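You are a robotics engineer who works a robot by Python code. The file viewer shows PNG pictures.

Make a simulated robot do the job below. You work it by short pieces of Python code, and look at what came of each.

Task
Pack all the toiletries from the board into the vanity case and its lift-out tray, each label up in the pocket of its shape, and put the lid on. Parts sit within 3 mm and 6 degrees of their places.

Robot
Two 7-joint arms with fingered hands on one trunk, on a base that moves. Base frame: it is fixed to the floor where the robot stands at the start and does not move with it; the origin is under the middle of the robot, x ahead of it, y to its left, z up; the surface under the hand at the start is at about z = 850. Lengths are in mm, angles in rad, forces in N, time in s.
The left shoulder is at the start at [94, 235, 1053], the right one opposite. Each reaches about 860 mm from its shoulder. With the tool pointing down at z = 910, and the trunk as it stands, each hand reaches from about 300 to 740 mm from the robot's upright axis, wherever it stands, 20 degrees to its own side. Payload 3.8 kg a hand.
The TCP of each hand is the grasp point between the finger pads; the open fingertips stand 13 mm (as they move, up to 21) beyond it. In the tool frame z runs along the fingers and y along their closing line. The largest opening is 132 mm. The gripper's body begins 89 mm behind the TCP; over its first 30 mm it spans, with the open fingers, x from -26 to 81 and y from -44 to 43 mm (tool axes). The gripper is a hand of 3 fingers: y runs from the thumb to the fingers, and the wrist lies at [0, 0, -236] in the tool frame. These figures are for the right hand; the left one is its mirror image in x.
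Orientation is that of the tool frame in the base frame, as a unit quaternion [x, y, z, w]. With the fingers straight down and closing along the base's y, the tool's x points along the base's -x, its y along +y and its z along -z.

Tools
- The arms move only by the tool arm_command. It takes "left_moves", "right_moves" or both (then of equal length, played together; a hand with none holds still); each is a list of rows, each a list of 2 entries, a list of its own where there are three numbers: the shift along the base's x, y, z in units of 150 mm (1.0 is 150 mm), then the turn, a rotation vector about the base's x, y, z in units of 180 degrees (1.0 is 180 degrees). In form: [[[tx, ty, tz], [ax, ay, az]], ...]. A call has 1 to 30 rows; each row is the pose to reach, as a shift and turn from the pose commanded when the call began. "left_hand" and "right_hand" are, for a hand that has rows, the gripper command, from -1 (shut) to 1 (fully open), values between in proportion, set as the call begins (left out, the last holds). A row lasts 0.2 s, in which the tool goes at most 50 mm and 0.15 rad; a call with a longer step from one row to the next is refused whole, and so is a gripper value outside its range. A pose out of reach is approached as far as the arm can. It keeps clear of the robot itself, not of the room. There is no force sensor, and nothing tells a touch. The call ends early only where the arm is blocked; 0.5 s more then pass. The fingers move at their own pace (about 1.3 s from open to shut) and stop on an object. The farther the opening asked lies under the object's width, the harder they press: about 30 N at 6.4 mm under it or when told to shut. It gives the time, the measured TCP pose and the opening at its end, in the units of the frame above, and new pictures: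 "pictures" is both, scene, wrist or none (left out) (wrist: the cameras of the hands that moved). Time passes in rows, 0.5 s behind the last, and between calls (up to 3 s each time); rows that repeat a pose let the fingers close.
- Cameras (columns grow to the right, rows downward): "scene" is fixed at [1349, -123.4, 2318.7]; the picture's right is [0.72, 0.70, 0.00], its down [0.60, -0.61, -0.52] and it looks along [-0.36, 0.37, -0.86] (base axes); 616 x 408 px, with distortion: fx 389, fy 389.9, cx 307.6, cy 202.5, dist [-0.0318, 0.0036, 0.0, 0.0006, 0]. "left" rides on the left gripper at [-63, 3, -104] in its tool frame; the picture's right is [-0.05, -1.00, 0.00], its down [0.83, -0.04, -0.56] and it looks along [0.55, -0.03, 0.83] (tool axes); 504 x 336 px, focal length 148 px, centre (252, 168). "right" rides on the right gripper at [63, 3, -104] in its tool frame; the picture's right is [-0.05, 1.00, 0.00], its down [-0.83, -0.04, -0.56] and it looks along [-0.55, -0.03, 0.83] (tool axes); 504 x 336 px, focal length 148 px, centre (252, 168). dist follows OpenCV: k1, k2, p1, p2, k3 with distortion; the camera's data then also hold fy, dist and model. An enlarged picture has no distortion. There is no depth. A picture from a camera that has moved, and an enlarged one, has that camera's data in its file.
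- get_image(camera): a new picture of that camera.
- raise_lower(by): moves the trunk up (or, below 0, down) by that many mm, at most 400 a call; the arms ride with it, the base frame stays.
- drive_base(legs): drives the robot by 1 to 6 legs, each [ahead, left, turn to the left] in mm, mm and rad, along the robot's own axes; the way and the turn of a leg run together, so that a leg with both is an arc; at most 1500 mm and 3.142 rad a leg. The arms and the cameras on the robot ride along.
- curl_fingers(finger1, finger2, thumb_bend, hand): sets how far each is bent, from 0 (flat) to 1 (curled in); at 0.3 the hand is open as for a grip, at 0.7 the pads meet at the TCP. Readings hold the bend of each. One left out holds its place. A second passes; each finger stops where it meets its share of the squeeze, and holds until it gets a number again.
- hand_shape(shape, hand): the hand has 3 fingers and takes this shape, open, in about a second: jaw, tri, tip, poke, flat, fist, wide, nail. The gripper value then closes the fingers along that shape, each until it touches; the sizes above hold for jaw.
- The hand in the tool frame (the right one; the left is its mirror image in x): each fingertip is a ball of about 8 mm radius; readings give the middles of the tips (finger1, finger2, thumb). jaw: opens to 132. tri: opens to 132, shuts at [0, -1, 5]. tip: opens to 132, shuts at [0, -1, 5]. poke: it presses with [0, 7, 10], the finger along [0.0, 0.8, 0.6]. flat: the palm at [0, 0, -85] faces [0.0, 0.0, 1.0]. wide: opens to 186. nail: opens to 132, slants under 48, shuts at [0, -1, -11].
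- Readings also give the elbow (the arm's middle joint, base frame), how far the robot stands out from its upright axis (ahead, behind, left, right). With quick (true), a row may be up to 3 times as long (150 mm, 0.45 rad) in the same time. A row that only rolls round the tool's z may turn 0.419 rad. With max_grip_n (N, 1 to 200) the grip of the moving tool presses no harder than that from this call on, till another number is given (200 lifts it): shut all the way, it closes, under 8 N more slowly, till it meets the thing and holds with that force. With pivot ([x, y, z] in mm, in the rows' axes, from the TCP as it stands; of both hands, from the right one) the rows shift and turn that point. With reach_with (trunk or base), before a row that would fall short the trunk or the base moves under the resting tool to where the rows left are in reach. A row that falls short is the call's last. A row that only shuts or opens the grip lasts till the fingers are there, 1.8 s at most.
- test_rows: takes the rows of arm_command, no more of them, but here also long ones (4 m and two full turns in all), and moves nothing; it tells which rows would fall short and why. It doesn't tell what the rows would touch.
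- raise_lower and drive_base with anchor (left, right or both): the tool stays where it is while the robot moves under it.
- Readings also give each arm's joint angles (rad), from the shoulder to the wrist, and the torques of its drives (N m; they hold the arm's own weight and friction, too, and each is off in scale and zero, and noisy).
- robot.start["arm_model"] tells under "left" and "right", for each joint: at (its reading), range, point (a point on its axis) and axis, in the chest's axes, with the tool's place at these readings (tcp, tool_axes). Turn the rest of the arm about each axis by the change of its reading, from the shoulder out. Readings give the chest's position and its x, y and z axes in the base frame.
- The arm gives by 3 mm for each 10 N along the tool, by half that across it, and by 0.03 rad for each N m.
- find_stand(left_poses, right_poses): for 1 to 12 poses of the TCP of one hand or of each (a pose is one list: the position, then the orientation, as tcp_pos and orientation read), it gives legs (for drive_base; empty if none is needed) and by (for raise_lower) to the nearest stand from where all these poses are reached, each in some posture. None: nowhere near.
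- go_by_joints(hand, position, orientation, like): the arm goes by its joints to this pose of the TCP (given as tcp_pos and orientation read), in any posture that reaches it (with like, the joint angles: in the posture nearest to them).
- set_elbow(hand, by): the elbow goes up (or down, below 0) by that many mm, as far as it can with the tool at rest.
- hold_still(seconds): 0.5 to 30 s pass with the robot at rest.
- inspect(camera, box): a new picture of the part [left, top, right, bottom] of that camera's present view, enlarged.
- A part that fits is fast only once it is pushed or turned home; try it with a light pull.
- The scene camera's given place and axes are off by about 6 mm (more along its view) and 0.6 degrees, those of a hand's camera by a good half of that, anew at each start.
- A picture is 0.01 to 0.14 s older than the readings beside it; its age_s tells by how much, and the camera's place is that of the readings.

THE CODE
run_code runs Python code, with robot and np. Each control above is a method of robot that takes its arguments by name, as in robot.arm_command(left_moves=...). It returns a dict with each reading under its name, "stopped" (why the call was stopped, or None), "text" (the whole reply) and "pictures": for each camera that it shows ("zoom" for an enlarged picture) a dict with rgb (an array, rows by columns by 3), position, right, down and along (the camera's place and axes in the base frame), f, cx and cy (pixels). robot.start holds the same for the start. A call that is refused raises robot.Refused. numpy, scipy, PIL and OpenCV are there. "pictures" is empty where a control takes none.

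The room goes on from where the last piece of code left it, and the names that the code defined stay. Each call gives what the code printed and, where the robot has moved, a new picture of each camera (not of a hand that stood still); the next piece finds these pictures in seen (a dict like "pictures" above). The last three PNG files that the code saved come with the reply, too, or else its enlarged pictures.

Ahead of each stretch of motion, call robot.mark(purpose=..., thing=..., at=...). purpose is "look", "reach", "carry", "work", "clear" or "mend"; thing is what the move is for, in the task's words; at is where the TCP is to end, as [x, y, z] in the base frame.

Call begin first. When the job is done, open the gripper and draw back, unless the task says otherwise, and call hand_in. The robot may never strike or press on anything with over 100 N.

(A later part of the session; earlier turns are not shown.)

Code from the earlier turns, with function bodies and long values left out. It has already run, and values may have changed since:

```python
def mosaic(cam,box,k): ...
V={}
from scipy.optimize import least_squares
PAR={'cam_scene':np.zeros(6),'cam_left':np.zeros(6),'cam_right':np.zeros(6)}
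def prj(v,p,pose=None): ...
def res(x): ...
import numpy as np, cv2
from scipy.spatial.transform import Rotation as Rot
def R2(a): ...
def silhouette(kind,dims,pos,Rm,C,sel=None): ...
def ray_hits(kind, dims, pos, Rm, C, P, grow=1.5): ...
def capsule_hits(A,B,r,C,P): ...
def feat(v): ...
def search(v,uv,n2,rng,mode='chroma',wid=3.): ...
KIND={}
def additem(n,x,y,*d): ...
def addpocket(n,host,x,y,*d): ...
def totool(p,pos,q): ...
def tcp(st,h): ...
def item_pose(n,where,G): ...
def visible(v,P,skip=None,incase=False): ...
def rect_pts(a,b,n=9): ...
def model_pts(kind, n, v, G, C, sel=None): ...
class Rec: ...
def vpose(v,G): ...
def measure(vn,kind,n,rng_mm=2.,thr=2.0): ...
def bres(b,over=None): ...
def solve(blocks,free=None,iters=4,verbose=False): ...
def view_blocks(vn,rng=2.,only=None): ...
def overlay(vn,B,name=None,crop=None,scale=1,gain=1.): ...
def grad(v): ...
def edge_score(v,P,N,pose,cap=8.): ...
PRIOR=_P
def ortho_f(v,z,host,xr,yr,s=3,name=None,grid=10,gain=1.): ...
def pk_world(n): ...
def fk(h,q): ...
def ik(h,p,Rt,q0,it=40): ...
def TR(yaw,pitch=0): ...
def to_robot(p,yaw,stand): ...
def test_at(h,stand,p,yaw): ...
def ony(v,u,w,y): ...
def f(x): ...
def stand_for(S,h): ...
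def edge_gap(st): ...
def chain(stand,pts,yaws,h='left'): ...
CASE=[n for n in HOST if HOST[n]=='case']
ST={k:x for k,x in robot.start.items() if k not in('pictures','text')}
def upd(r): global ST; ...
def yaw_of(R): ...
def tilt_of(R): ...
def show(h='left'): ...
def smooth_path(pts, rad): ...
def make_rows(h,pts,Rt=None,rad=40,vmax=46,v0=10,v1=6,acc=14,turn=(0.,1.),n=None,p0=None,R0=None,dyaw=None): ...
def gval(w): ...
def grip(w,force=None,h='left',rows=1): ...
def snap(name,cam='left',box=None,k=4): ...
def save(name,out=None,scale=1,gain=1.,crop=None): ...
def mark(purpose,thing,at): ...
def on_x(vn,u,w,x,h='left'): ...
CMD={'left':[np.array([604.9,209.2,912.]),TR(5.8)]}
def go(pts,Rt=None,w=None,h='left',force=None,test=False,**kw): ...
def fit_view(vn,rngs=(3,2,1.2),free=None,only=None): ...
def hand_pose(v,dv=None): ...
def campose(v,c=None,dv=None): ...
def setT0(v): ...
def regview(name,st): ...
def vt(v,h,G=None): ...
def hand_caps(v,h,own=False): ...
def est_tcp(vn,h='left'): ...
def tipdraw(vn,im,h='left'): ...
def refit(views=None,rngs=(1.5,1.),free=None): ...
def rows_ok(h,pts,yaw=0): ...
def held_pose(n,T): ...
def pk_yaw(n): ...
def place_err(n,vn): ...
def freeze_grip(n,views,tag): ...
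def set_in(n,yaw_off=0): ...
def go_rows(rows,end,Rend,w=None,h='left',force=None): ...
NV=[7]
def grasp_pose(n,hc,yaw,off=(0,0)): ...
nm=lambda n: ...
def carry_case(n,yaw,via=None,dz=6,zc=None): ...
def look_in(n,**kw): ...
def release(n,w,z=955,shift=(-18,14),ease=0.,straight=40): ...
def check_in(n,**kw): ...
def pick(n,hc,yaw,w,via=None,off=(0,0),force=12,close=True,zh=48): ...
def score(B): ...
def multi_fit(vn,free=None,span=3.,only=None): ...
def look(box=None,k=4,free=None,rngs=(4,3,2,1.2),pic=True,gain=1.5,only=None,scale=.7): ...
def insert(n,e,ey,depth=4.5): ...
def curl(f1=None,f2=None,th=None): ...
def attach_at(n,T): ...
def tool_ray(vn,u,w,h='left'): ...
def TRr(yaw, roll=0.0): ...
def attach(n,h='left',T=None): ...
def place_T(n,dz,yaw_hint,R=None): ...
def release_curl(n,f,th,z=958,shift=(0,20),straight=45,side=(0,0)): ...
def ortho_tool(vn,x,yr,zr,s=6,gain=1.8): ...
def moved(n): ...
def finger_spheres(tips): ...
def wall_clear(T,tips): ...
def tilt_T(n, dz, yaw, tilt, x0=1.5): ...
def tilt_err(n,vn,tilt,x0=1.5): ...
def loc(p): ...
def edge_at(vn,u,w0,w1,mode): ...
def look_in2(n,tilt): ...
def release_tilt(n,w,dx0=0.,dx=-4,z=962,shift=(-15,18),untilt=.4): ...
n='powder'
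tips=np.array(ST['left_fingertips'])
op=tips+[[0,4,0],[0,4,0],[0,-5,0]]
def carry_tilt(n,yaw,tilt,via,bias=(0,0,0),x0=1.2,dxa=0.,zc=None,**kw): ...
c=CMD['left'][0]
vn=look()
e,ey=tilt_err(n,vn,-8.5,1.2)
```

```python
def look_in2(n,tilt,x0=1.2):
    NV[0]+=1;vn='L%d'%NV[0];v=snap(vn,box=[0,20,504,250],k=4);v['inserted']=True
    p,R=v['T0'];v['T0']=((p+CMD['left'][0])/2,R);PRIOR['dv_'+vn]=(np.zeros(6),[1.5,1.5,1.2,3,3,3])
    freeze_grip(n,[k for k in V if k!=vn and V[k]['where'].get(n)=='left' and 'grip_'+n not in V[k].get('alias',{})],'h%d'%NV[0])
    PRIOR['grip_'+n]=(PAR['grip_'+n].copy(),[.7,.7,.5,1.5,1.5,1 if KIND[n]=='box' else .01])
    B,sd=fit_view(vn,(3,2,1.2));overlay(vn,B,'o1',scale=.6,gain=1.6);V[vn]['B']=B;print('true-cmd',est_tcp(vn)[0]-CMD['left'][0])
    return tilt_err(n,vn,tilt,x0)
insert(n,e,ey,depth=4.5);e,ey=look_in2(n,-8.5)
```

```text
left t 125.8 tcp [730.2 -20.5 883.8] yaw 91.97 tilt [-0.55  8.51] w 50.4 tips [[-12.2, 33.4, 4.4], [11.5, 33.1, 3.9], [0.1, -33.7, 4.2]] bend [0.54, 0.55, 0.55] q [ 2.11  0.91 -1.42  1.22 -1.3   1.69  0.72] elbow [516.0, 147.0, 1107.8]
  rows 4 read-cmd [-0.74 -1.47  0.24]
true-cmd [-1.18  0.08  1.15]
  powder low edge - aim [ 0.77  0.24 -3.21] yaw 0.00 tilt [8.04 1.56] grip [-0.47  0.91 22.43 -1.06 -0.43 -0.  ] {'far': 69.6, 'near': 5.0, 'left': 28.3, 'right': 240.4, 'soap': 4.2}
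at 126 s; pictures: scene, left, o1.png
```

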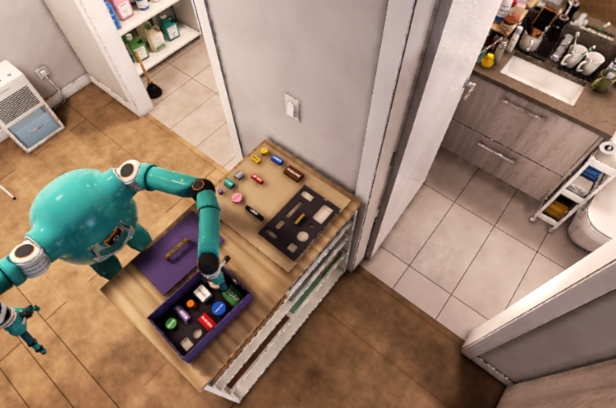

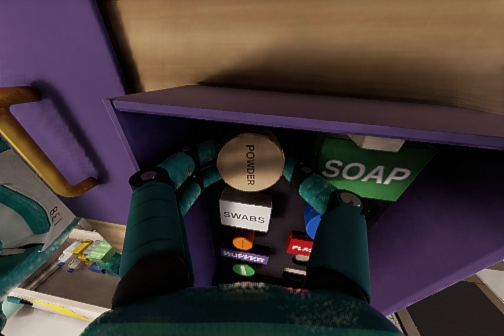

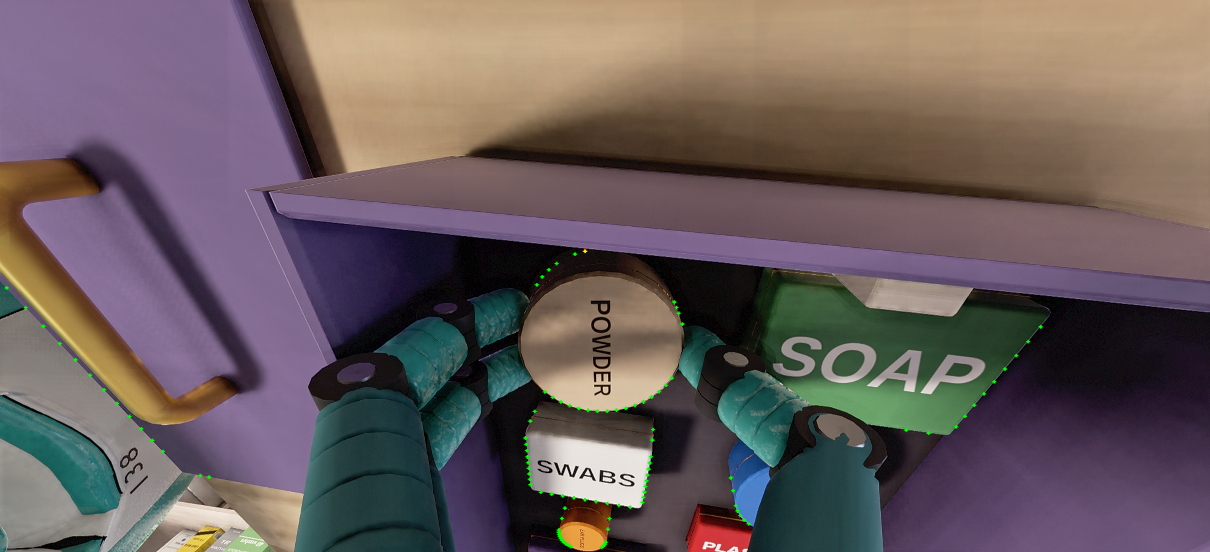

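```python
release_tilt('powder',59,dx0=0,dx=3,shift=(2,20));vn=check_in('powder',pic=False);overlay(vn,V[vn]['B'],'o2',scale=.6,gain=1.5)
n='floss';PB=np.array([-.7,.8,-.4])
pick(n,18.7,95.8,56,via=[[650,80,964]],force=14)
tips=np.array(ST['left_fingertips']);op=tips+[[0,5,0],[0,5,0],[0,-5,0]]
for t in(9,10,11,12,13):
    T=tilt_T(n,-4,92.1,t,x0=1.4);print(t,T[0],wall_clear(T,tips),wall_clear(T,op),[wall_clear((T[0]+[0,0,z],T[1]),op)['far'] for z in(10,25,40)])
def poses_ok(Ts):
    c,R=CMD['left'];rows=[[list((np.array(p)-c)/150),list(Rot.from_matrix(Rt@R.T).as_rotvec()/np.pi)] for p,Rt in Ts]
    t=robot.test_rows(left_moves=rows)['text'].split('\n')[0];return 'ok' if 'every row' in t else t[:200]
for t in(10,11,12,13):
    p,R=tilt_T(n,-4,92.1,t,x0=1.4);print(t,poses_ok([([650,0,970],R),(p+[-40,25,88],R),(p+[-15,8,55],R),(p+[0,0,15],R),(p,R)]),'| +6:',poses_ok([([650,0,970],R),(p+[6,0,10],R)]))
```

```text
left t 128.5 tcp [732.6   1.2 961.5] yaw 92.03 tilt [-0.25  4.86] w 58.9 tips [[-11.4, 39.0, 5.0], [11.6, 37.0, 4.7], [0.0, -38.4, 3.5]] bend [0.52, 0.52, 0.52] q [ 2.24  0.98 -1.41  1.22 -1.27  1.77  0.69] elbow [502.8, 154.5, 1153.1]
  rows 8 read-cmd [-0.34  0.23 -0.5 ]
L44 pts 276 med 0.40 true [730.69   2.5  962.35] true-cmd [-2.25  1.52  0.35] yaw 92.16 tilt [-0.3  4.9]
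   powder in pocket offset [-0.43  0.38] yaw 0.0010722889976257188 resid [0.44]
left t 131.8 tcp [407.5 306.5 874.9] yaw 95.68 tilt [-0.25  0.07] w 54.8 tips [[-11.9, 36.5, 5.5], [11.7, 35.2, 4.5], [0.2, -37.6, 4.1]] bend [0.53, 0.53, 0.53] q [ 2.06  2.4  -1.63  2.14 -1.34  1.47  0.17] elbow [108.1, 297.2, 1134.8]
  rows 14 read-cmd [ 1.85  0.34 -2.91]
left t 132.9 tcp [407.4 306.5 874.9] yaw 95.75 tilt [-0.25  0.07] w 39.2 tips [[-12.5, 27.9, 4.6], [12.3, 28.2, 4.5], [-0.5, -28.3, 4.0]] bend [0.58, 0.58, 0.58] q [ 2.06  2.4  -1.63  2.14 -1.34  1.47  0.17] elbow [108.1, 297.2, 1134.8]
attach floss [ 1.03 -0.13 20.09  0.    0.    0.  ]
L45 pts 217 med 0.43 true [406.57 306.24 875.5 ] true-cmd [ 0.92  0.08 -2.31] yaw 95.89 tilt [-0.32 -0.07]
  grip [ 0.88  0.01 20.73 -0.23 -0.57  0.26]
9 [ 822.93 -241.38  881.7 ] {'far': 1.1, 'near': 76.9, 'left': 252.2, 'right': 13.2} {'far': -0.1, 'near': 75.7, 'left': 252.2, 'right': 13.2} [3.6, 9.1, 12.9]
10 [ 822.51 -241.39  882.01] {'far': 2.7, 'near': 75.9, 'left': 252.1, 'right': 13.2} {'far': 1.5, 'near': 74.7, 'left': 252.1, 'right': 13.2} [5.0, 10.3, 13.7]
11 [ 822.08 -241.41  882.32] {'far': 4.4, 'near': 74.9, 'left': 252.1, 'right': 13.2} {'far': 3.0, 'near': 73.7, 'left': 252.1, 'right': 13.2} [6.4, 11.5, 14.4]
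12 [ 821.65 -241.42  882.62] {'far': 6.0, 'near': 73.9, 'left': 252.1, 'right': 13.1} {'far': 4.6, 'near': 72.7, 'left': 252.0, 'right': 13.1} [7.8, 12.6, 15.1]
13 [ 821.22 -241.44  882.91] {'far': 7.5, 'near': 72.9, 'left': 252.0, 'right': 13.0} {'far': 6.1, 'near': 71.7, 'left': 252.0, 'right': 13.0} [9.2, 13.8, 15.7]
10 ok | +6: ok
11 ok | +6: ok
12 ok | +6: ok
13 ok | +6: ok
at 133 s; pictures: scene, left, o2.png, o1.png
```

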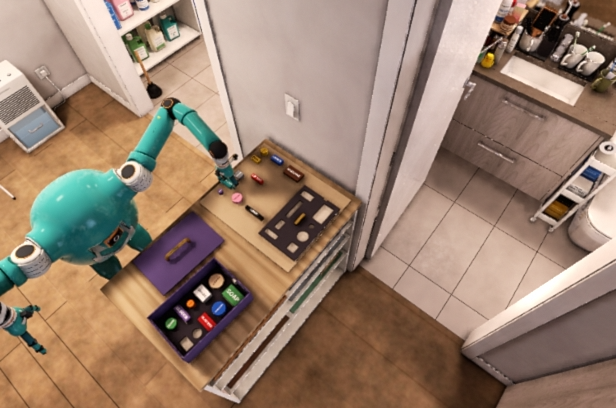

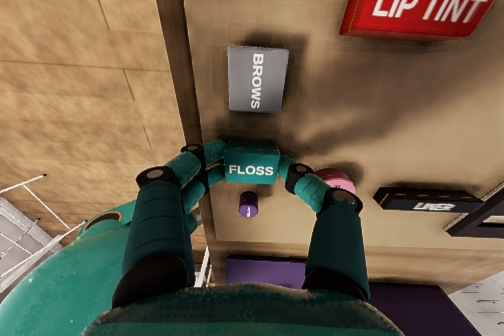

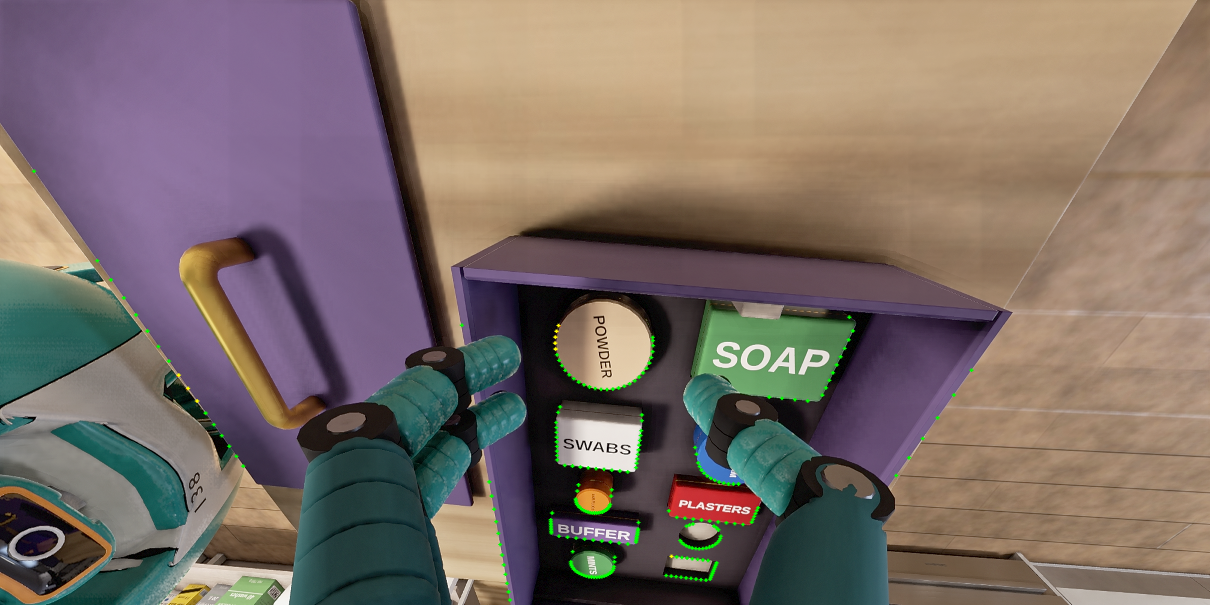

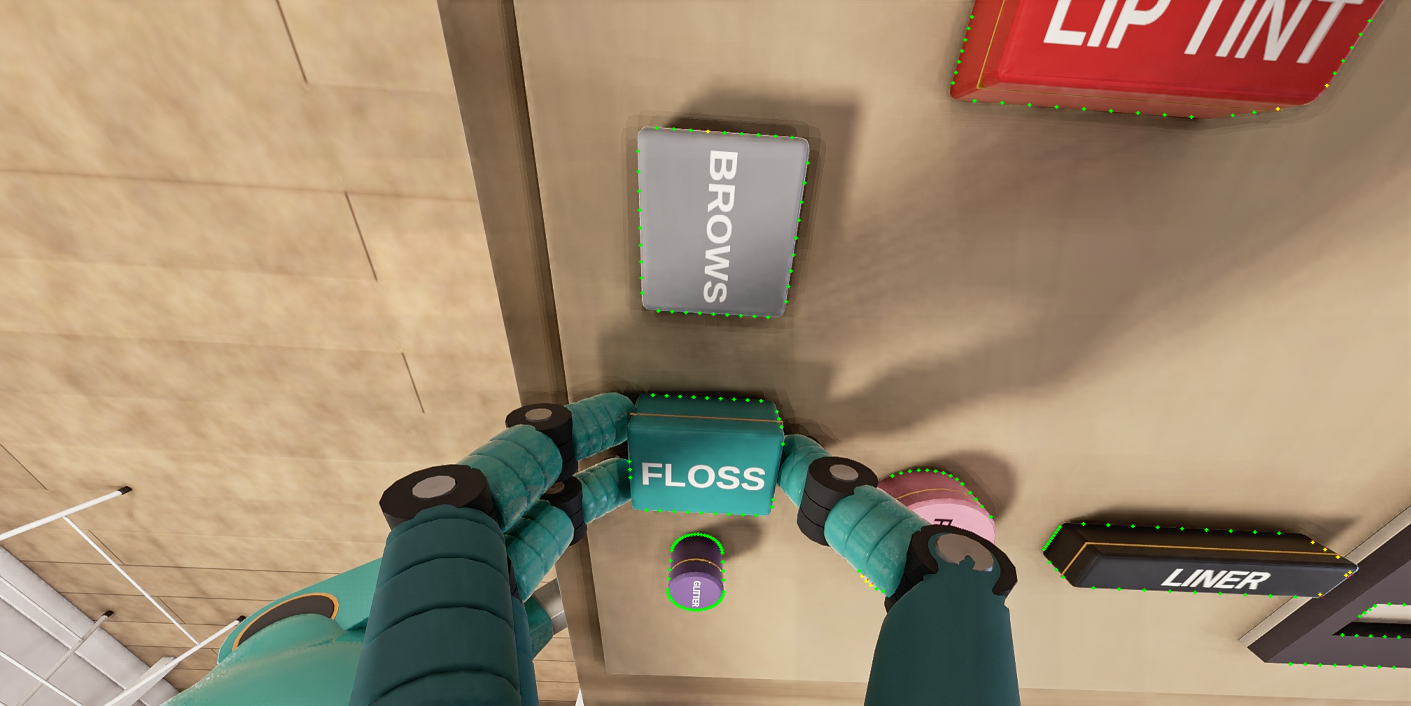

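```python
def carry_far(n,yaw,tilt,x0,bias,via):
    p,R=tilt_T(n,6,yaw,tilt,x0);p=p+bias
    freeze_grip(n,[k for k in V if V[k]['where'].get(n)=='left' and 'grip_'+n not in V[k].get('alias',{})],'p');PRIOR['grip_'+n]=(PAR['grip_'+n].copy(),[1.5,1.5,.8,2,2,2 if KIND[n]=='box' else .01])
    pts=via+[p+[-28,22,74],p+[-3,1,26],p];kw=dict(rad=[40]+[80]*(len(via)-1)+[40,18],turn=(.1,.7))
    rows=make_rows('left',pts,R,p0=CMD['left'][0],R0=CMD['left'][1],**kw);t=robot.test_rows(left_moves=rows)['text'].split('\n')[0];print(t)
    if 'every row' not in t: return False
    mark('carry',nm(n),p-[0,0,10]);go(pts,R,**kw);return True
c=CMD['left'][0]
if carry_far(n,92.1,11.5,1.4,np.array([1.,-2.2,-.3]),[[c[0]+3,c[1]-2,938],[635,20,970]]):
    vn=look();e,ey=tilt_err(n,vn,11.5,1.4)
```

```text
every row is in reach
left t 137.5 tcp [ 823.6 -244.1  892.2] yaw 91.71 tilt [  0.33 -11.36] w 37.8 tips [[-12.5, 27.9, 4.6], [12.3, 28.2, 4.5], [-0.5, -28.3, 4.0]] bend [0.58, 0.58, 0.59] q [ 2.25  0.26 -1.43  0.62 -1.52  1.47  0.78] elbow [539.9, -66.4, 1107.0]
  rows 21 read-cmd [ 0.73 -0.48  0.03]
L46 pts 134 med 0.50 true [ 820.71 -240.9   892.48] true-cmd [-2.16  2.72  0.31] yaw 91.79 tilt [  0.42 -11.34]
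  floss low edge - aim [-1.43  1.18  6.5 ] yaw 0.16 tilt [-11.95  -0.72] grip [ 0.24  0.11 20.    0.28 -0.71  0.48] {'far': 9.9, 'near': 73.3, 'left': 252.1, 'right': 14.4}
at 138 s; pictures: scene, left, o1.png
```

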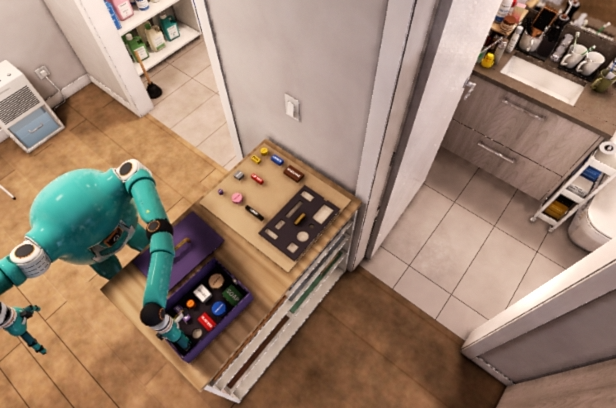

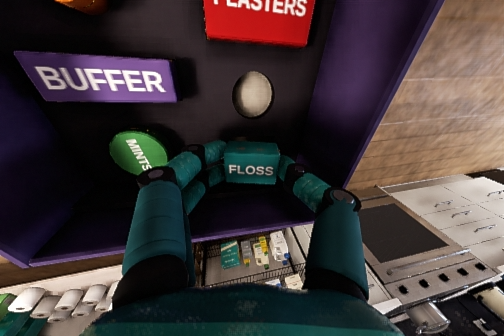

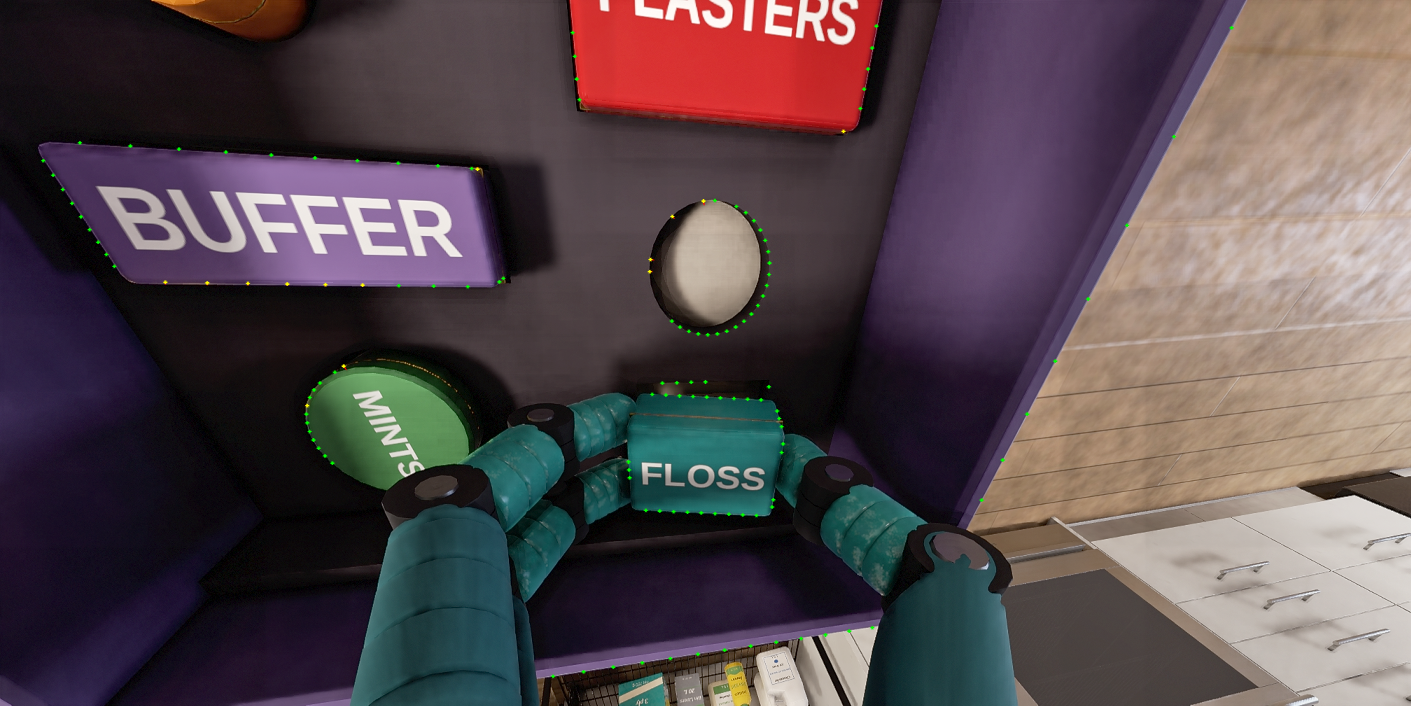

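```python
insert(n,e,ey,depth=3.5);e,ey=look_in2(n,11.5,1.4)
```

```text
left t 138.5 tcp [ 825.2 -245.7  884.7] yaw 91.71 tilt [  0.33 -11.36] w 38.1 tips [[-12.5, 27.9, 4.6], [12.3, 28.2, 4.5], [-0.5, -28.3, 4.0]] bend [0.58, 0.58, 0.59] q [ 2.24  0.25 -1.43  0.6  -1.52  1.46  0.78] elbow [540.8, -66.3, 1103.2]
  rows 4 read-cmd [ 0.9  -0.9   2.53]
true-cmd [-2.16  2.8   2.73]
  floss low edge - aim [ 0.14  0.12 -1.01] yaw 0.12 tilt [-11.96  -0.84] grip [ 0.19  0.01 19.95  0.44 -0.58  0.51] {'far': 5.9, 'near': 74.6, 'left': 252.7, 'right': 12.8}
at 139 s; pictures: scene, left, o1.png
```

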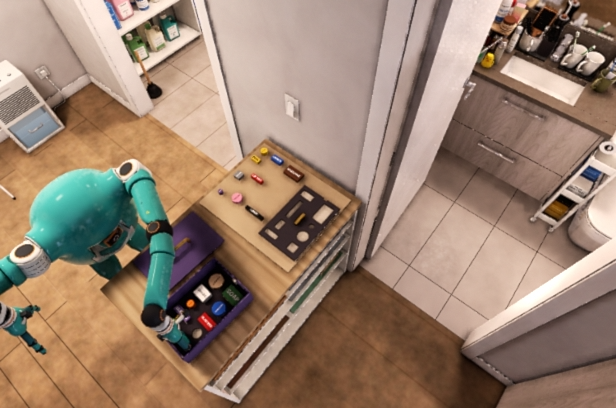

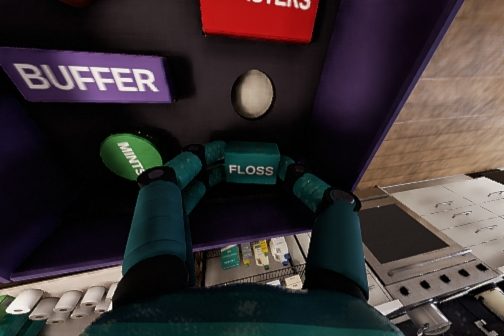

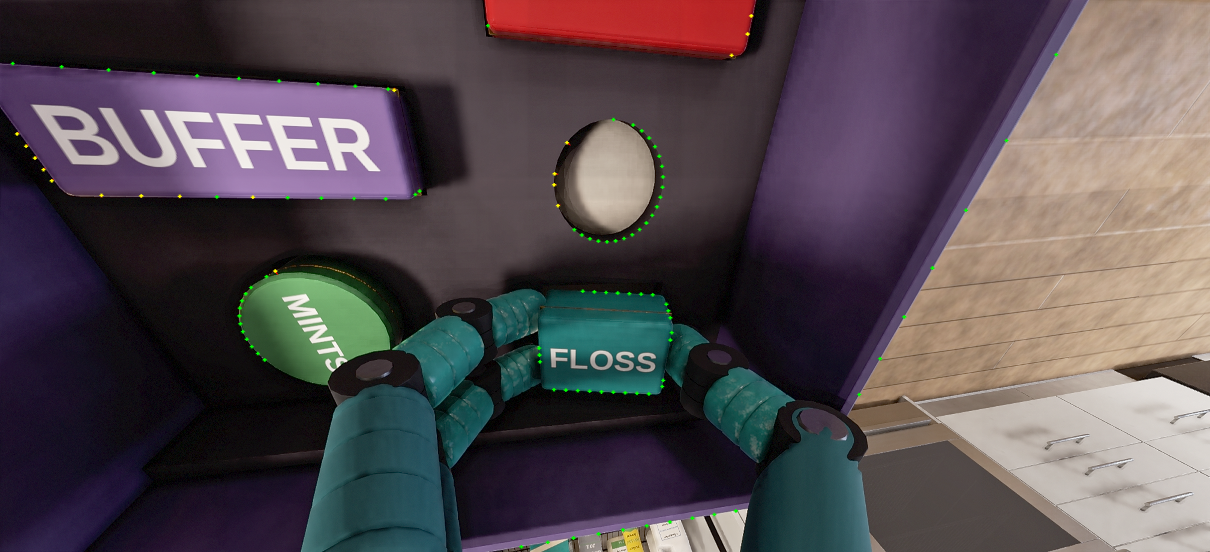

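```python
c,R=CMD['left'];go_rows([[[0,0,-2/150],[0,0,0]]],c+[0,0,-2],R);e,ey=look_in2(n,11.5,1.4);T=est_tcp('L%d'%NV[0]);print(tilt_of(T[1]),tilt_of(est_tcp('L%d'%(NV[0]-1))[1]))
```

```text
left t 139.1 tcp [ 823.3 -245.8  884.6] yaw 91.71 tilt [  0.33 -11.36] w 37.9 tips [[-12.1, 27.1, 5.0], [12.1, 26.2, 4.7], [-0.5, -28.3, 4.0]] bend [0.59, 0.59, 0.59] q [ 2.24  0.25 -1.43  0.61 -1.52  1.46  0.78] elbow [540.8, -66.3, 1103.2]
  rows 1 read-cmd [-1.   -1.    4.43]
true-cmd [-2.57  2.86  4.27]
  floss low edge - aim [-0.04  0.16 -1.25] yaw 0.28 tilt [-11.56  -0.91] grip [ 0.21 -0.29 19.93  0.59 -0.24  0.61] {'far': 6.0, 'near': 74.7, 'left': 252.9, 'right': 13.1}
[  0.31 -11.42] [  0.39 -11.48]
at 139 s; pictures: scene, o1.png
```

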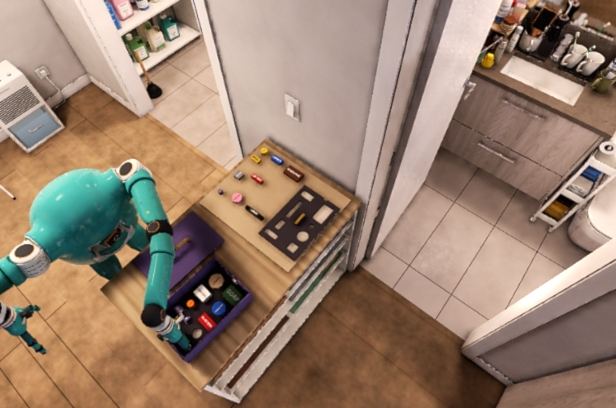

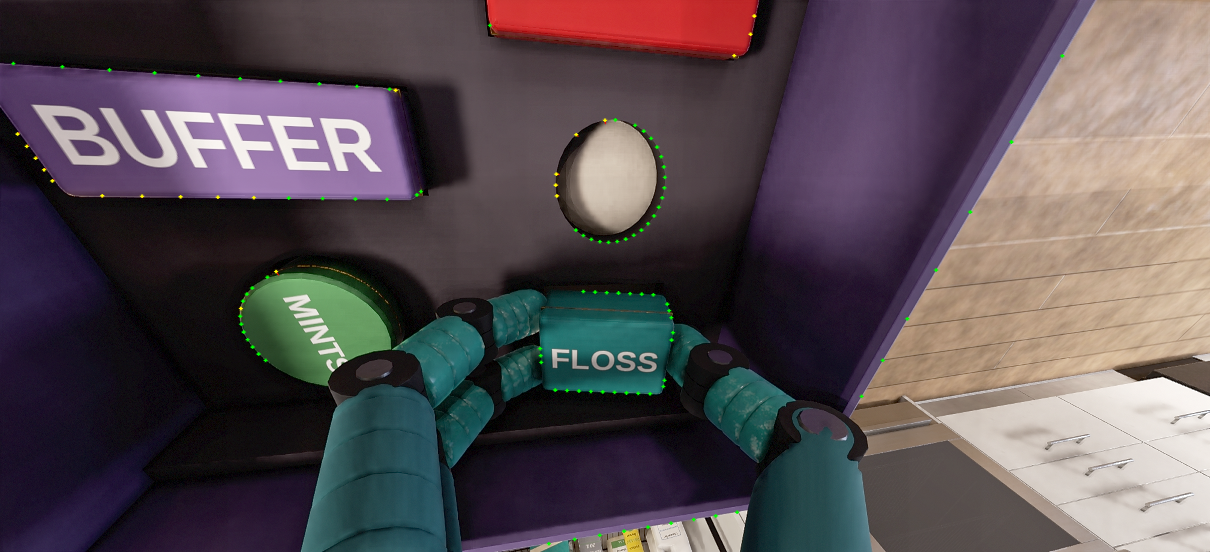

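```python
def release_far(n,w,ease=0.,dx0=0.):
    c,R=CMD['left'];c1=c+[dx0,0,ease];up=np.array([c[0]-48,c[1]+42,962]);mark('clear',nm(n),up)
    R1=Rot.from_rotvec(.3*Rot.from_matrix(TR(yaw_of(R))@R.T).as_rotvec()).as_matrix()@R
    rr=make_rows('left',[c1+[-1,0,28],c1+[-22,16,62],up],R1,p0=c1,R0=R,rad=14,v0=6,v1=14,turn=(.55,1))
    rows=[[[dx0/150,0,ease/150],[0,0,0]]]*3+[[[r[0][0]+dx0/150,r[0][1],r[0][2]+ease/150],r[1]] for r in rr]
    t=robot.test_rows(left_moves=rows)['text'].split('\n')[0];assert 'every row' in t,t
    go_rows(rows,up,R1,w=w);set_in(n)
release_far('floss',50,ease=3.2);vn=check_in('floss')
```

```text
left t 141.2 tcp [ 777.1 -202.4  960.8] yaw 91.78 tilt [ 0.21 -8.03] w 51.3 tips [[-12.0, 32.3, 5.4], [11.9, 34.0, 5.4], [0.0, -33.6, 3.9]] bend [0.55, 0.55, 0.55] q [ 2.32  0.52 -1.38  0.99 -1.45  1.61  0.93] elbow [539.8, 8.0, 1147.7]
  rows 8 read-cmd [ 0.8  0.4 -1.2]
L49 pts 214 med 0.52 true [ 774.4  -200.63  959.98] true-cmd [-1.89  2.17 -2.02] yaw 91.80 tilt [ 0.2  -8.19]
   floss in pocket offset [-0.11 -0.26] yaw -0.7913390999041268 resid [0.11]
at 141 s; pictures: scene, left, o1.png
```

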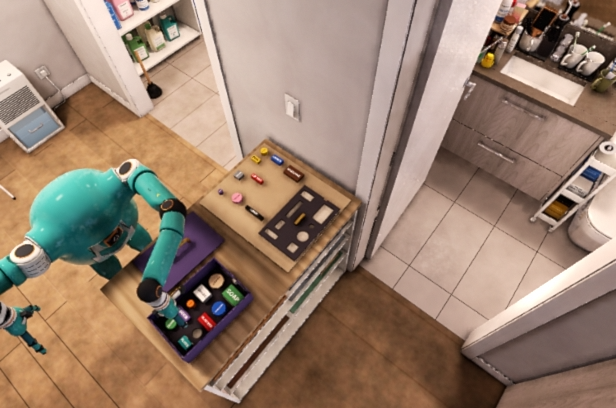

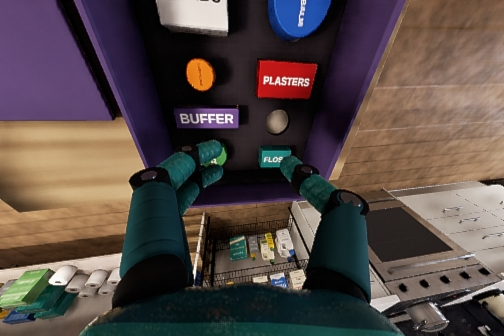

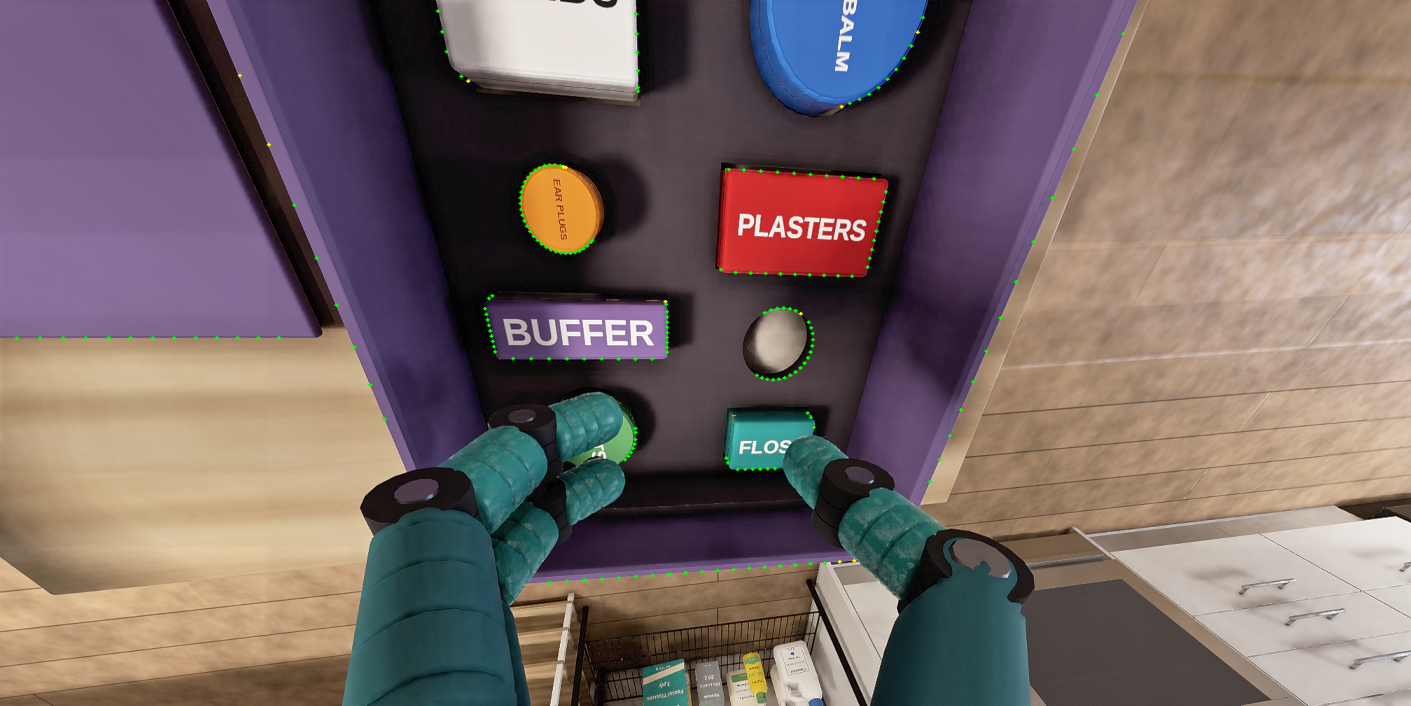

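```python
n='lipbalm';PB=np.array([-1.3,2.,.5])
p,R=grasp_pose(n,19.3,52);print(poses_ok([([650,60,966],TR(80)),(p+[0,0,48],R),(p,R)]))
pick(n,19.3,52,44,via=[[650,40,966],[440,430,945]],force=12)
tips=np.array(ST['left_fingertips']);op=tips+[[0,4,0],[0,4,0],[0,-4,0]]
for yaw in(55,65,75,92):
  for t in(6,7,8,10):
    T=tilt_T(n,-4,yaw,t,x0=1.4);print(yaw,t,wall_clear(T,tips),{k:v for k,v in wall_clear(T,op).items() if v<10},poses_ok([([650,0,970],T[1]),(T[0]+[4,0,12],T[1])])[:30])
```

```text
ok
left t 146.1 tcp [380.9 537.3 878.6] yaw 51.95 tilt [0.05 0.15] w 44.2 tips [[-12.3, 29.9, 4.6], [11.9, 29.4, 4.8], [0.3, -31.6, 3.9]] bend [0.57, 0.57, 0.57] q [ 1.88  2.16 -1.74  1.15 -1.16  1.44 -1.4 ] elbow [182.8, 316.5, 1144.3]
  rows 22 read-cmd [-0.51 -0.85 -0.71]
left t 147.2 tcp [381.1 537.1 878.5] yaw 52.10 tilt [0.05 0.15] w 28.9 tips [[-12.1, 23.3, 5.0], [11.9, 20.5, 5.3], [-0.7, -22.3, 3.8]] bend [0.61, 0.62, 0.62] q [ 1.88  2.16 -1.74  1.15 -1.16  1.44 -1.4 ] elbow [182.8, 316.5, 1144.3]
attach lipbalm [-0.24  0.88 23.69  0.    0.    0.  ]
L50 pts 175 med 0.41 true [382.48 536.45 879.33] true-cmd [ 1.07 -1.7   0.03] yaw 52.02 tilt [0.12 0.01]
  grip [-0.44  1.71 24.18 -0.2   0.9   0.  ]
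55 6 {'far': 7.3, 'near': 85.6, 'left': 178.6, 'right': 41.0, 'plasters': 3.3} {'far': 6.5, 'plasters': 1.0} ok
55 7 {'far': 8.8, 'near': 84.5, 'left': 178.6, 'right': 41.1, 'plasters': 3.3} {'far': 8.0, 'plasters': 1.0} ok
55 8 {'far': 10.3, 'near': 83.4, 'left': 178.6, 'right': 41.2, 'plasters': 3.3} {'far': 9.5, 'plasters': 1.0} ok
55 10 {'far': 13.4, 'near': 81.2, 'left': 178.6, 'right': 41.4, 'plasters': 3.3} {'plasters': 1.0} ok
65 6 {'far': 2.7, 'near': 82.9, 'left': 184.7, 'right': 49.1, 'plasters': 5.3} {'far': 1.9, 'plasters': 3.5} ok
65 7 {'far': 4.3, 'near': 81.8, 'left': 184.7, 'right': 49.2, 'plasters': 5.3} {'far': 3.5, 'plasters': 3.5} ok
65 8 {'far': 6.0, 'near': 80.8, 'left': 184.7, 'right': 49.4, 'plasters': 5.3} {'far': 5.2, 'plasters': 3.4} ok
65 10 {'far': 9.2, 'near': 78.6, 'left': 184.7, 'right': 49.6, 'plasters': 5.3} {'far': 8.3, 'plasters': 3.4} ok
75 6 {'far': -0.2, 'near': 81.8, 'left': 191.8, 'right': 58.1} {'far': -1.1, 'plasters': 6.8} ok
75 7 {'far': 1.5, 'near': 80.7, 'left': 191.8, 'right': 58.2} {'far': 0.5, 'plasters': 6.8} ok
75 8 {'far': 3.1, 'near': 79.6, 'left': 191.8, 'right': 58.3, 'plasters': 8.0} {'far': 2.1, 'plasters': 6.8} ok
75 10 {'far': 6.3, 'near': 77.5, 'left': 191.8, 'right': 58.5, 'plasters': 8.0} {'far': 5.4, 'plasters': 6.7} ok
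92 6 {'far': -2.1, 'near': 82.6, 'left': 204.8, 'right': 62.0} {'far': -3.0} ok
92 7 {'far': -0.4, 'near': 81.5, 'left': 204.7, 'right': 62.0} {'far': -1.4} ok
92 8 {'far': 1.2, 'near': 80.4, 'left': 204.7, 'right': 62.0} {'far': 0.3} ok
92 10 {'far': 4.5, 'near': 78.3, 'left': 204.6, 'right': 61.9} {'far': 3.4} ok
at 147 s; pictures: scene, left, o1.png
```

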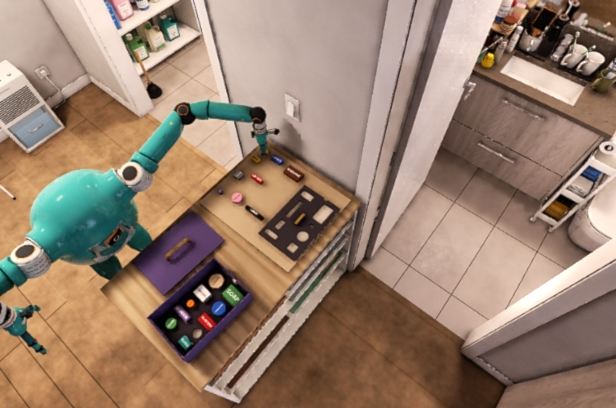

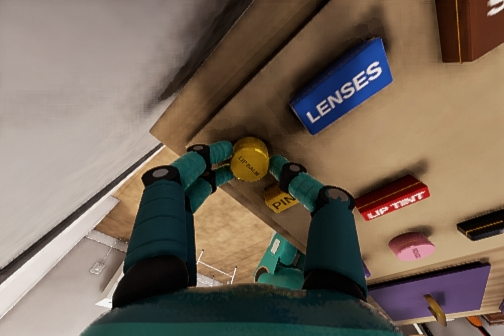

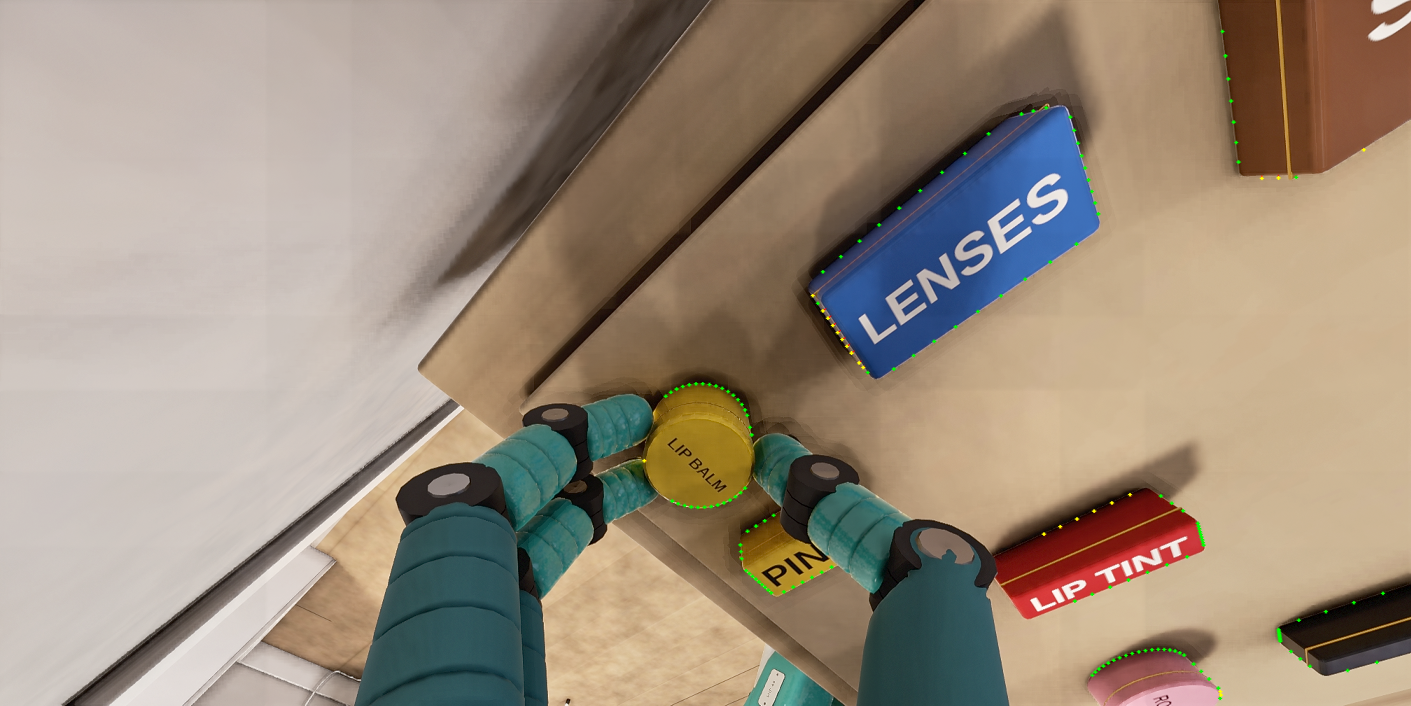

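```python
c=CMD['left'][0]
if carry_far(n,65,8,1.4,np.array([1.5,-2.2,-.3]),[[c[0]+3,c[1]-4,935],[650,40,972]]):
    vn=look();e,ey=tilt_err(n,vn,8,1.4)
```

```text
every row is in reach
left t 152.4 tcp [ 826.2 -197.   894.2] yaw 65.19 tilt [ 0.39 -8.05] w 27.8 tips [[-12.1, 23.3, 5.0], [11.9, 20.5, 5.3], [-0.1, -19.5, 4.2]] bend [0.61, 0.63, 0.63] q [ 2.24  0.36 -1.39  0.67 -1.52  1.54  0.26] elbow [548.2, -29.0, 1100.7]
  rows 24 read-cmd [ 2.28 -1.05  0.22]
L51 pts 153 med 0.50 true [ 823.53 -194.32  894.52] true-cmd [-0.38  1.63  0.54] yaw 65.23 tilt [ 0.46 -8.  ]
  lipbalm low edge - aim [0.6  0.45 7.26] yaw 0.00 tilt [-8.3  -0.81] grip [-1.14  2.44 23.01  0.48 -0.15 -0.  ] {'far': 10.5, 'near': 81.9, 'left': 185.5, 'right': 50.5}
at 152 s; pictures: scene, left, o1.png
```

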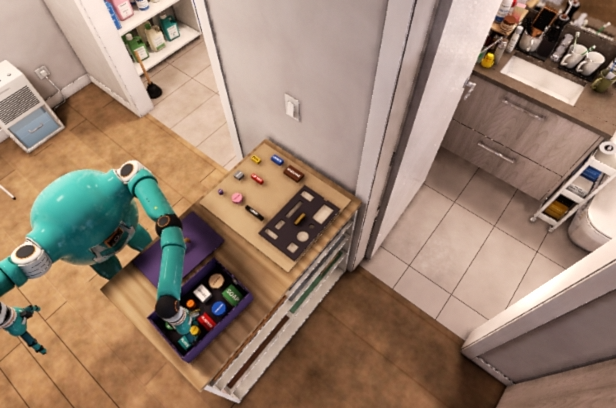

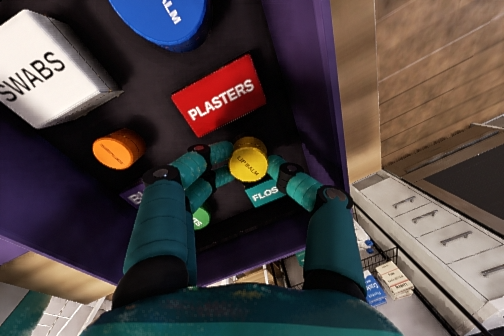

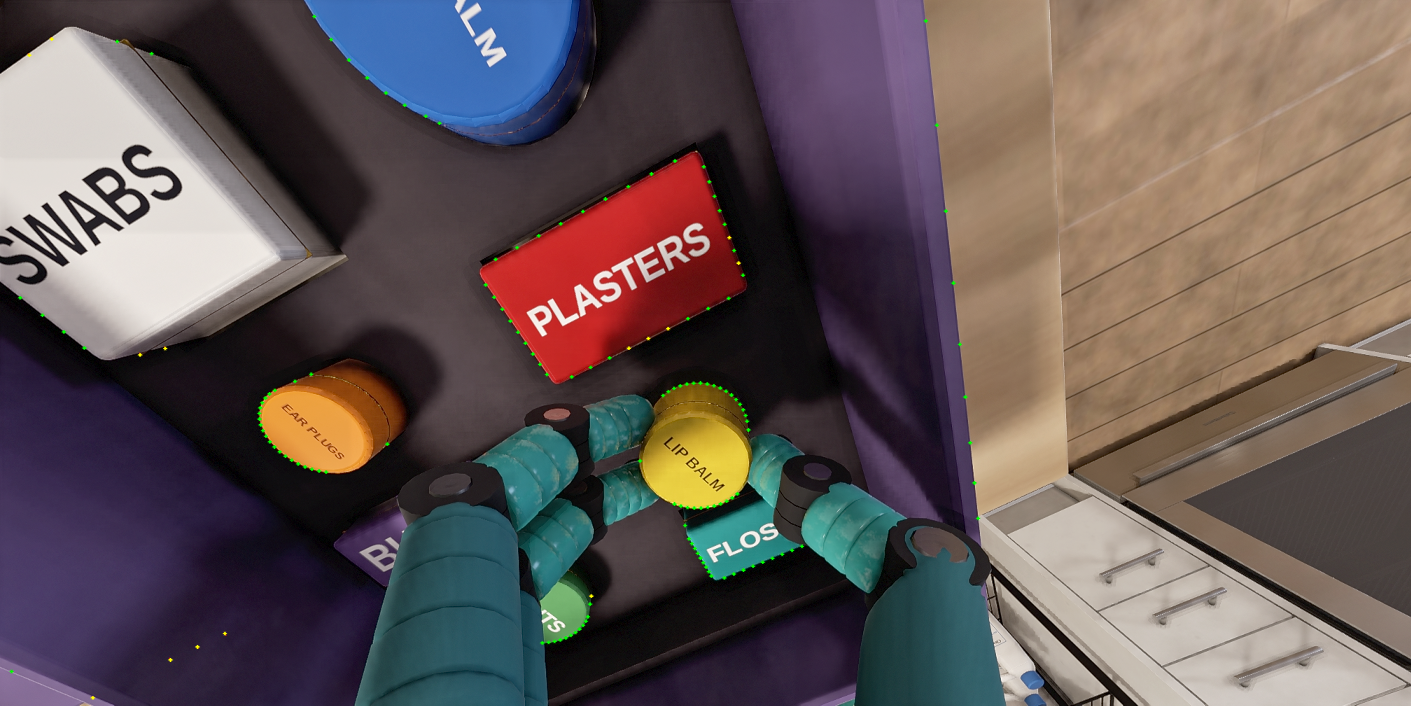

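```python
e=e+[-.15,-.3,-.6];insert(n,e,ey,depth=4.3);e,ey=look_in2(n,8,1.4)
```

```text
left t 153.5 tcp [ 824.9 -196.1  882.8] yaw 65.19 tilt [ 0.39 -8.05] w 27.8 tips [[-12.1, 23.3, 5.0], [11.9, 20.5, 5.3], [-0.1, -19.5, 4.2]] bend [0.61, 0.63, 0.63] q [ 2.22  0.38 -1.4   0.7  -1.52  1.52  0.28] elbow [548.5, -25.1, 1096.5]
  rows 4 read-cmd [ 1.44  0.01 -0.22]
true-cmd [-1.27  2.34  0.13]
  lipbalm low edge - aim [-0.71  1.01 -4.16] yaw 0.00 tilt [-8.79 -0.76] grip [-1.09  2.46 22.92  0.49 -0.51 -0.  ] {'far': 6.6, 'near': 80.4, 'left': 184.9, 'right': 48.9, 'plasters': 5.0}
at 154 s; pictures: scene, left, o1.png
```

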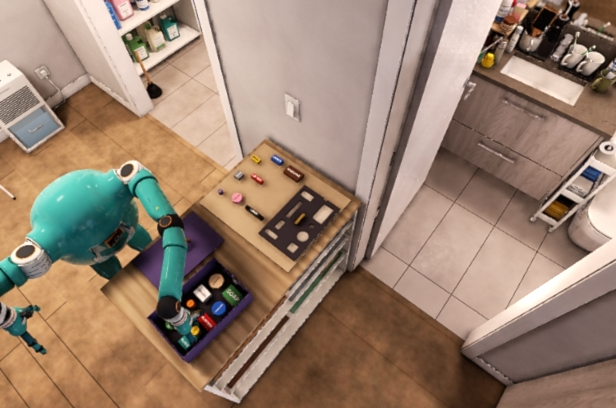

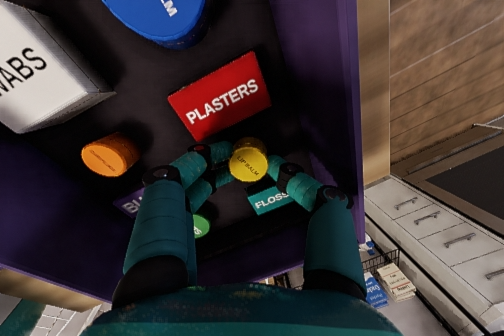

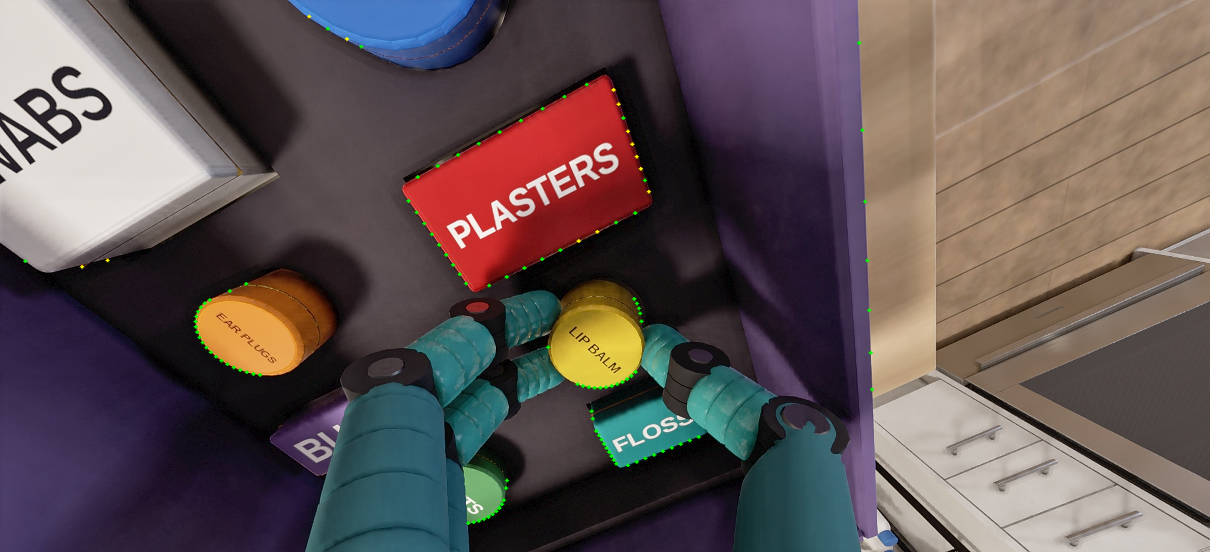

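```python
release_far('lipbalm',37,ease=.5);vn=check_in('lipbalm')
snap('S53','scene',[140,255,262,365],6)
def seat_check(views,names):
    # free height and tilt of each item in its pocket
    out={}
    for n in names:
        obs=[]
        for k in views:
            b=measure(k,'item',n,1.5)
            if b is not None: obs.append(b)
        pos0,R0=item_pose(n,'pocket',lambda k:PAR[k])
        def f(x):
            Rm=Rot.from_rotvec(np.radians(x[3:])).as_matrix()@R0;r=[x/[3,3,5,5,5,3]]
            for b in obs:
                v=V[b['vn']];pose=campose(v);P,_,_=silhouette(KIND[n],PAR['dim_'+n],pos0+x[:3],Rm,pose[0],b['sel'])
                r.append(((prj(v,P,pose)-b['obs'])*b['n2']).sum(1)*b['w'])
            return np.concatenate(r)
        s=least_squares(f,np.zeros(6),loss='soft_l1')
        off=PAR['in_'+n][:2]-PAR['pk_'+n][:2]
        print('%-10s pts %3d offset'%(n,len(s.fun)-6),off+s.x[:2],'dz %.2f'%s.x[2],'tilt',s.x[3:5],'res %.2f'%np.median(np.abs(s.fun[6:])))
for rng in(1.5,1.2):
    B=sum([view_blocks(k,rng) for k in('S53',vn,'L49','L44')],[]);solve(B,lambda k:k.startswith(('in_','dv_L')))
seat_check(['S53',vn,'L49','L44'],CASE);overlay('S53',B,'o2',scale=1.7,gain=1.3)
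```

```text
left t 156.2 tcp [ 775.9 -152.3  961.2] yaw 65.01 tilt [ 0.23 -5.7 ] w 36.4 tips [[-11.8, 24.7, 6.5], [11.7, 26.2, 5.0], [-1.0, -28.4, 4.0]] bend [0.59, 0.59, 0.59] q [ 2.29  0.63 -1.34  1.05 -1.44  1.67  0.41] elbow [541.0, 48.5, 1141.3]
  rows 8 read-cmd [ 0.44  1.81 -0.8 ]
L53 pts 240 med 0.46 true [ 775.56 -150.96  961.81] true-cmd [ 0.09  3.15 -0.19] yaw 65.17 tilt [ 0.43 -6.  ]
   lipbalm in pocket offset [-1.27  0.3 ] yaw 0.0005720221387064777 resid [0.2]
soap       pts  38 offset [-1.31  0.27] dz 0.71 tilt [-0.19  0.53] res 0.11
nightbalm  pts  97 offset [-1.63  0.15] dz 0.35 tilt [0.67 0.68] res 0.23
plasters   pts 103 offset [-0.32 -0.75] dz 0.27 tilt [ 0.96 -0.49] res 0.30
lipbalm    pts  47 offset [-1.75  0.64] dz 0.61 tilt [0.66 0.91] res 0.25
floss      pts  37 offset [0.06 0.36] dz 0.42 tilt [ 1.67 -0.93] res 0.10
powder     pts  78 offset [-0.91 -0.11] dz -0.94 tilt [-0.58  3.98] res 0.50
swabs      pts  81 offset [0.26 1.08] dz 0.07 tilt [ 0.11 -0.21] res 0.16
earplugs   pts  67 offset [-0.1  -0.54] dz 0.50 tilt [ 0.71 -1.3 ] res 0.18
buffer     pts  72 offset [0.68 0.7 ] dz 0.42 tilt [2.01 0.71] res 0.22
mints      pts  93 offset [ 1.1  -0.48] dz -0.34 tilt [-1.74 -0.28] res 0.13
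at 156 s; pictures: scene, left, o1.png, o2.png
```

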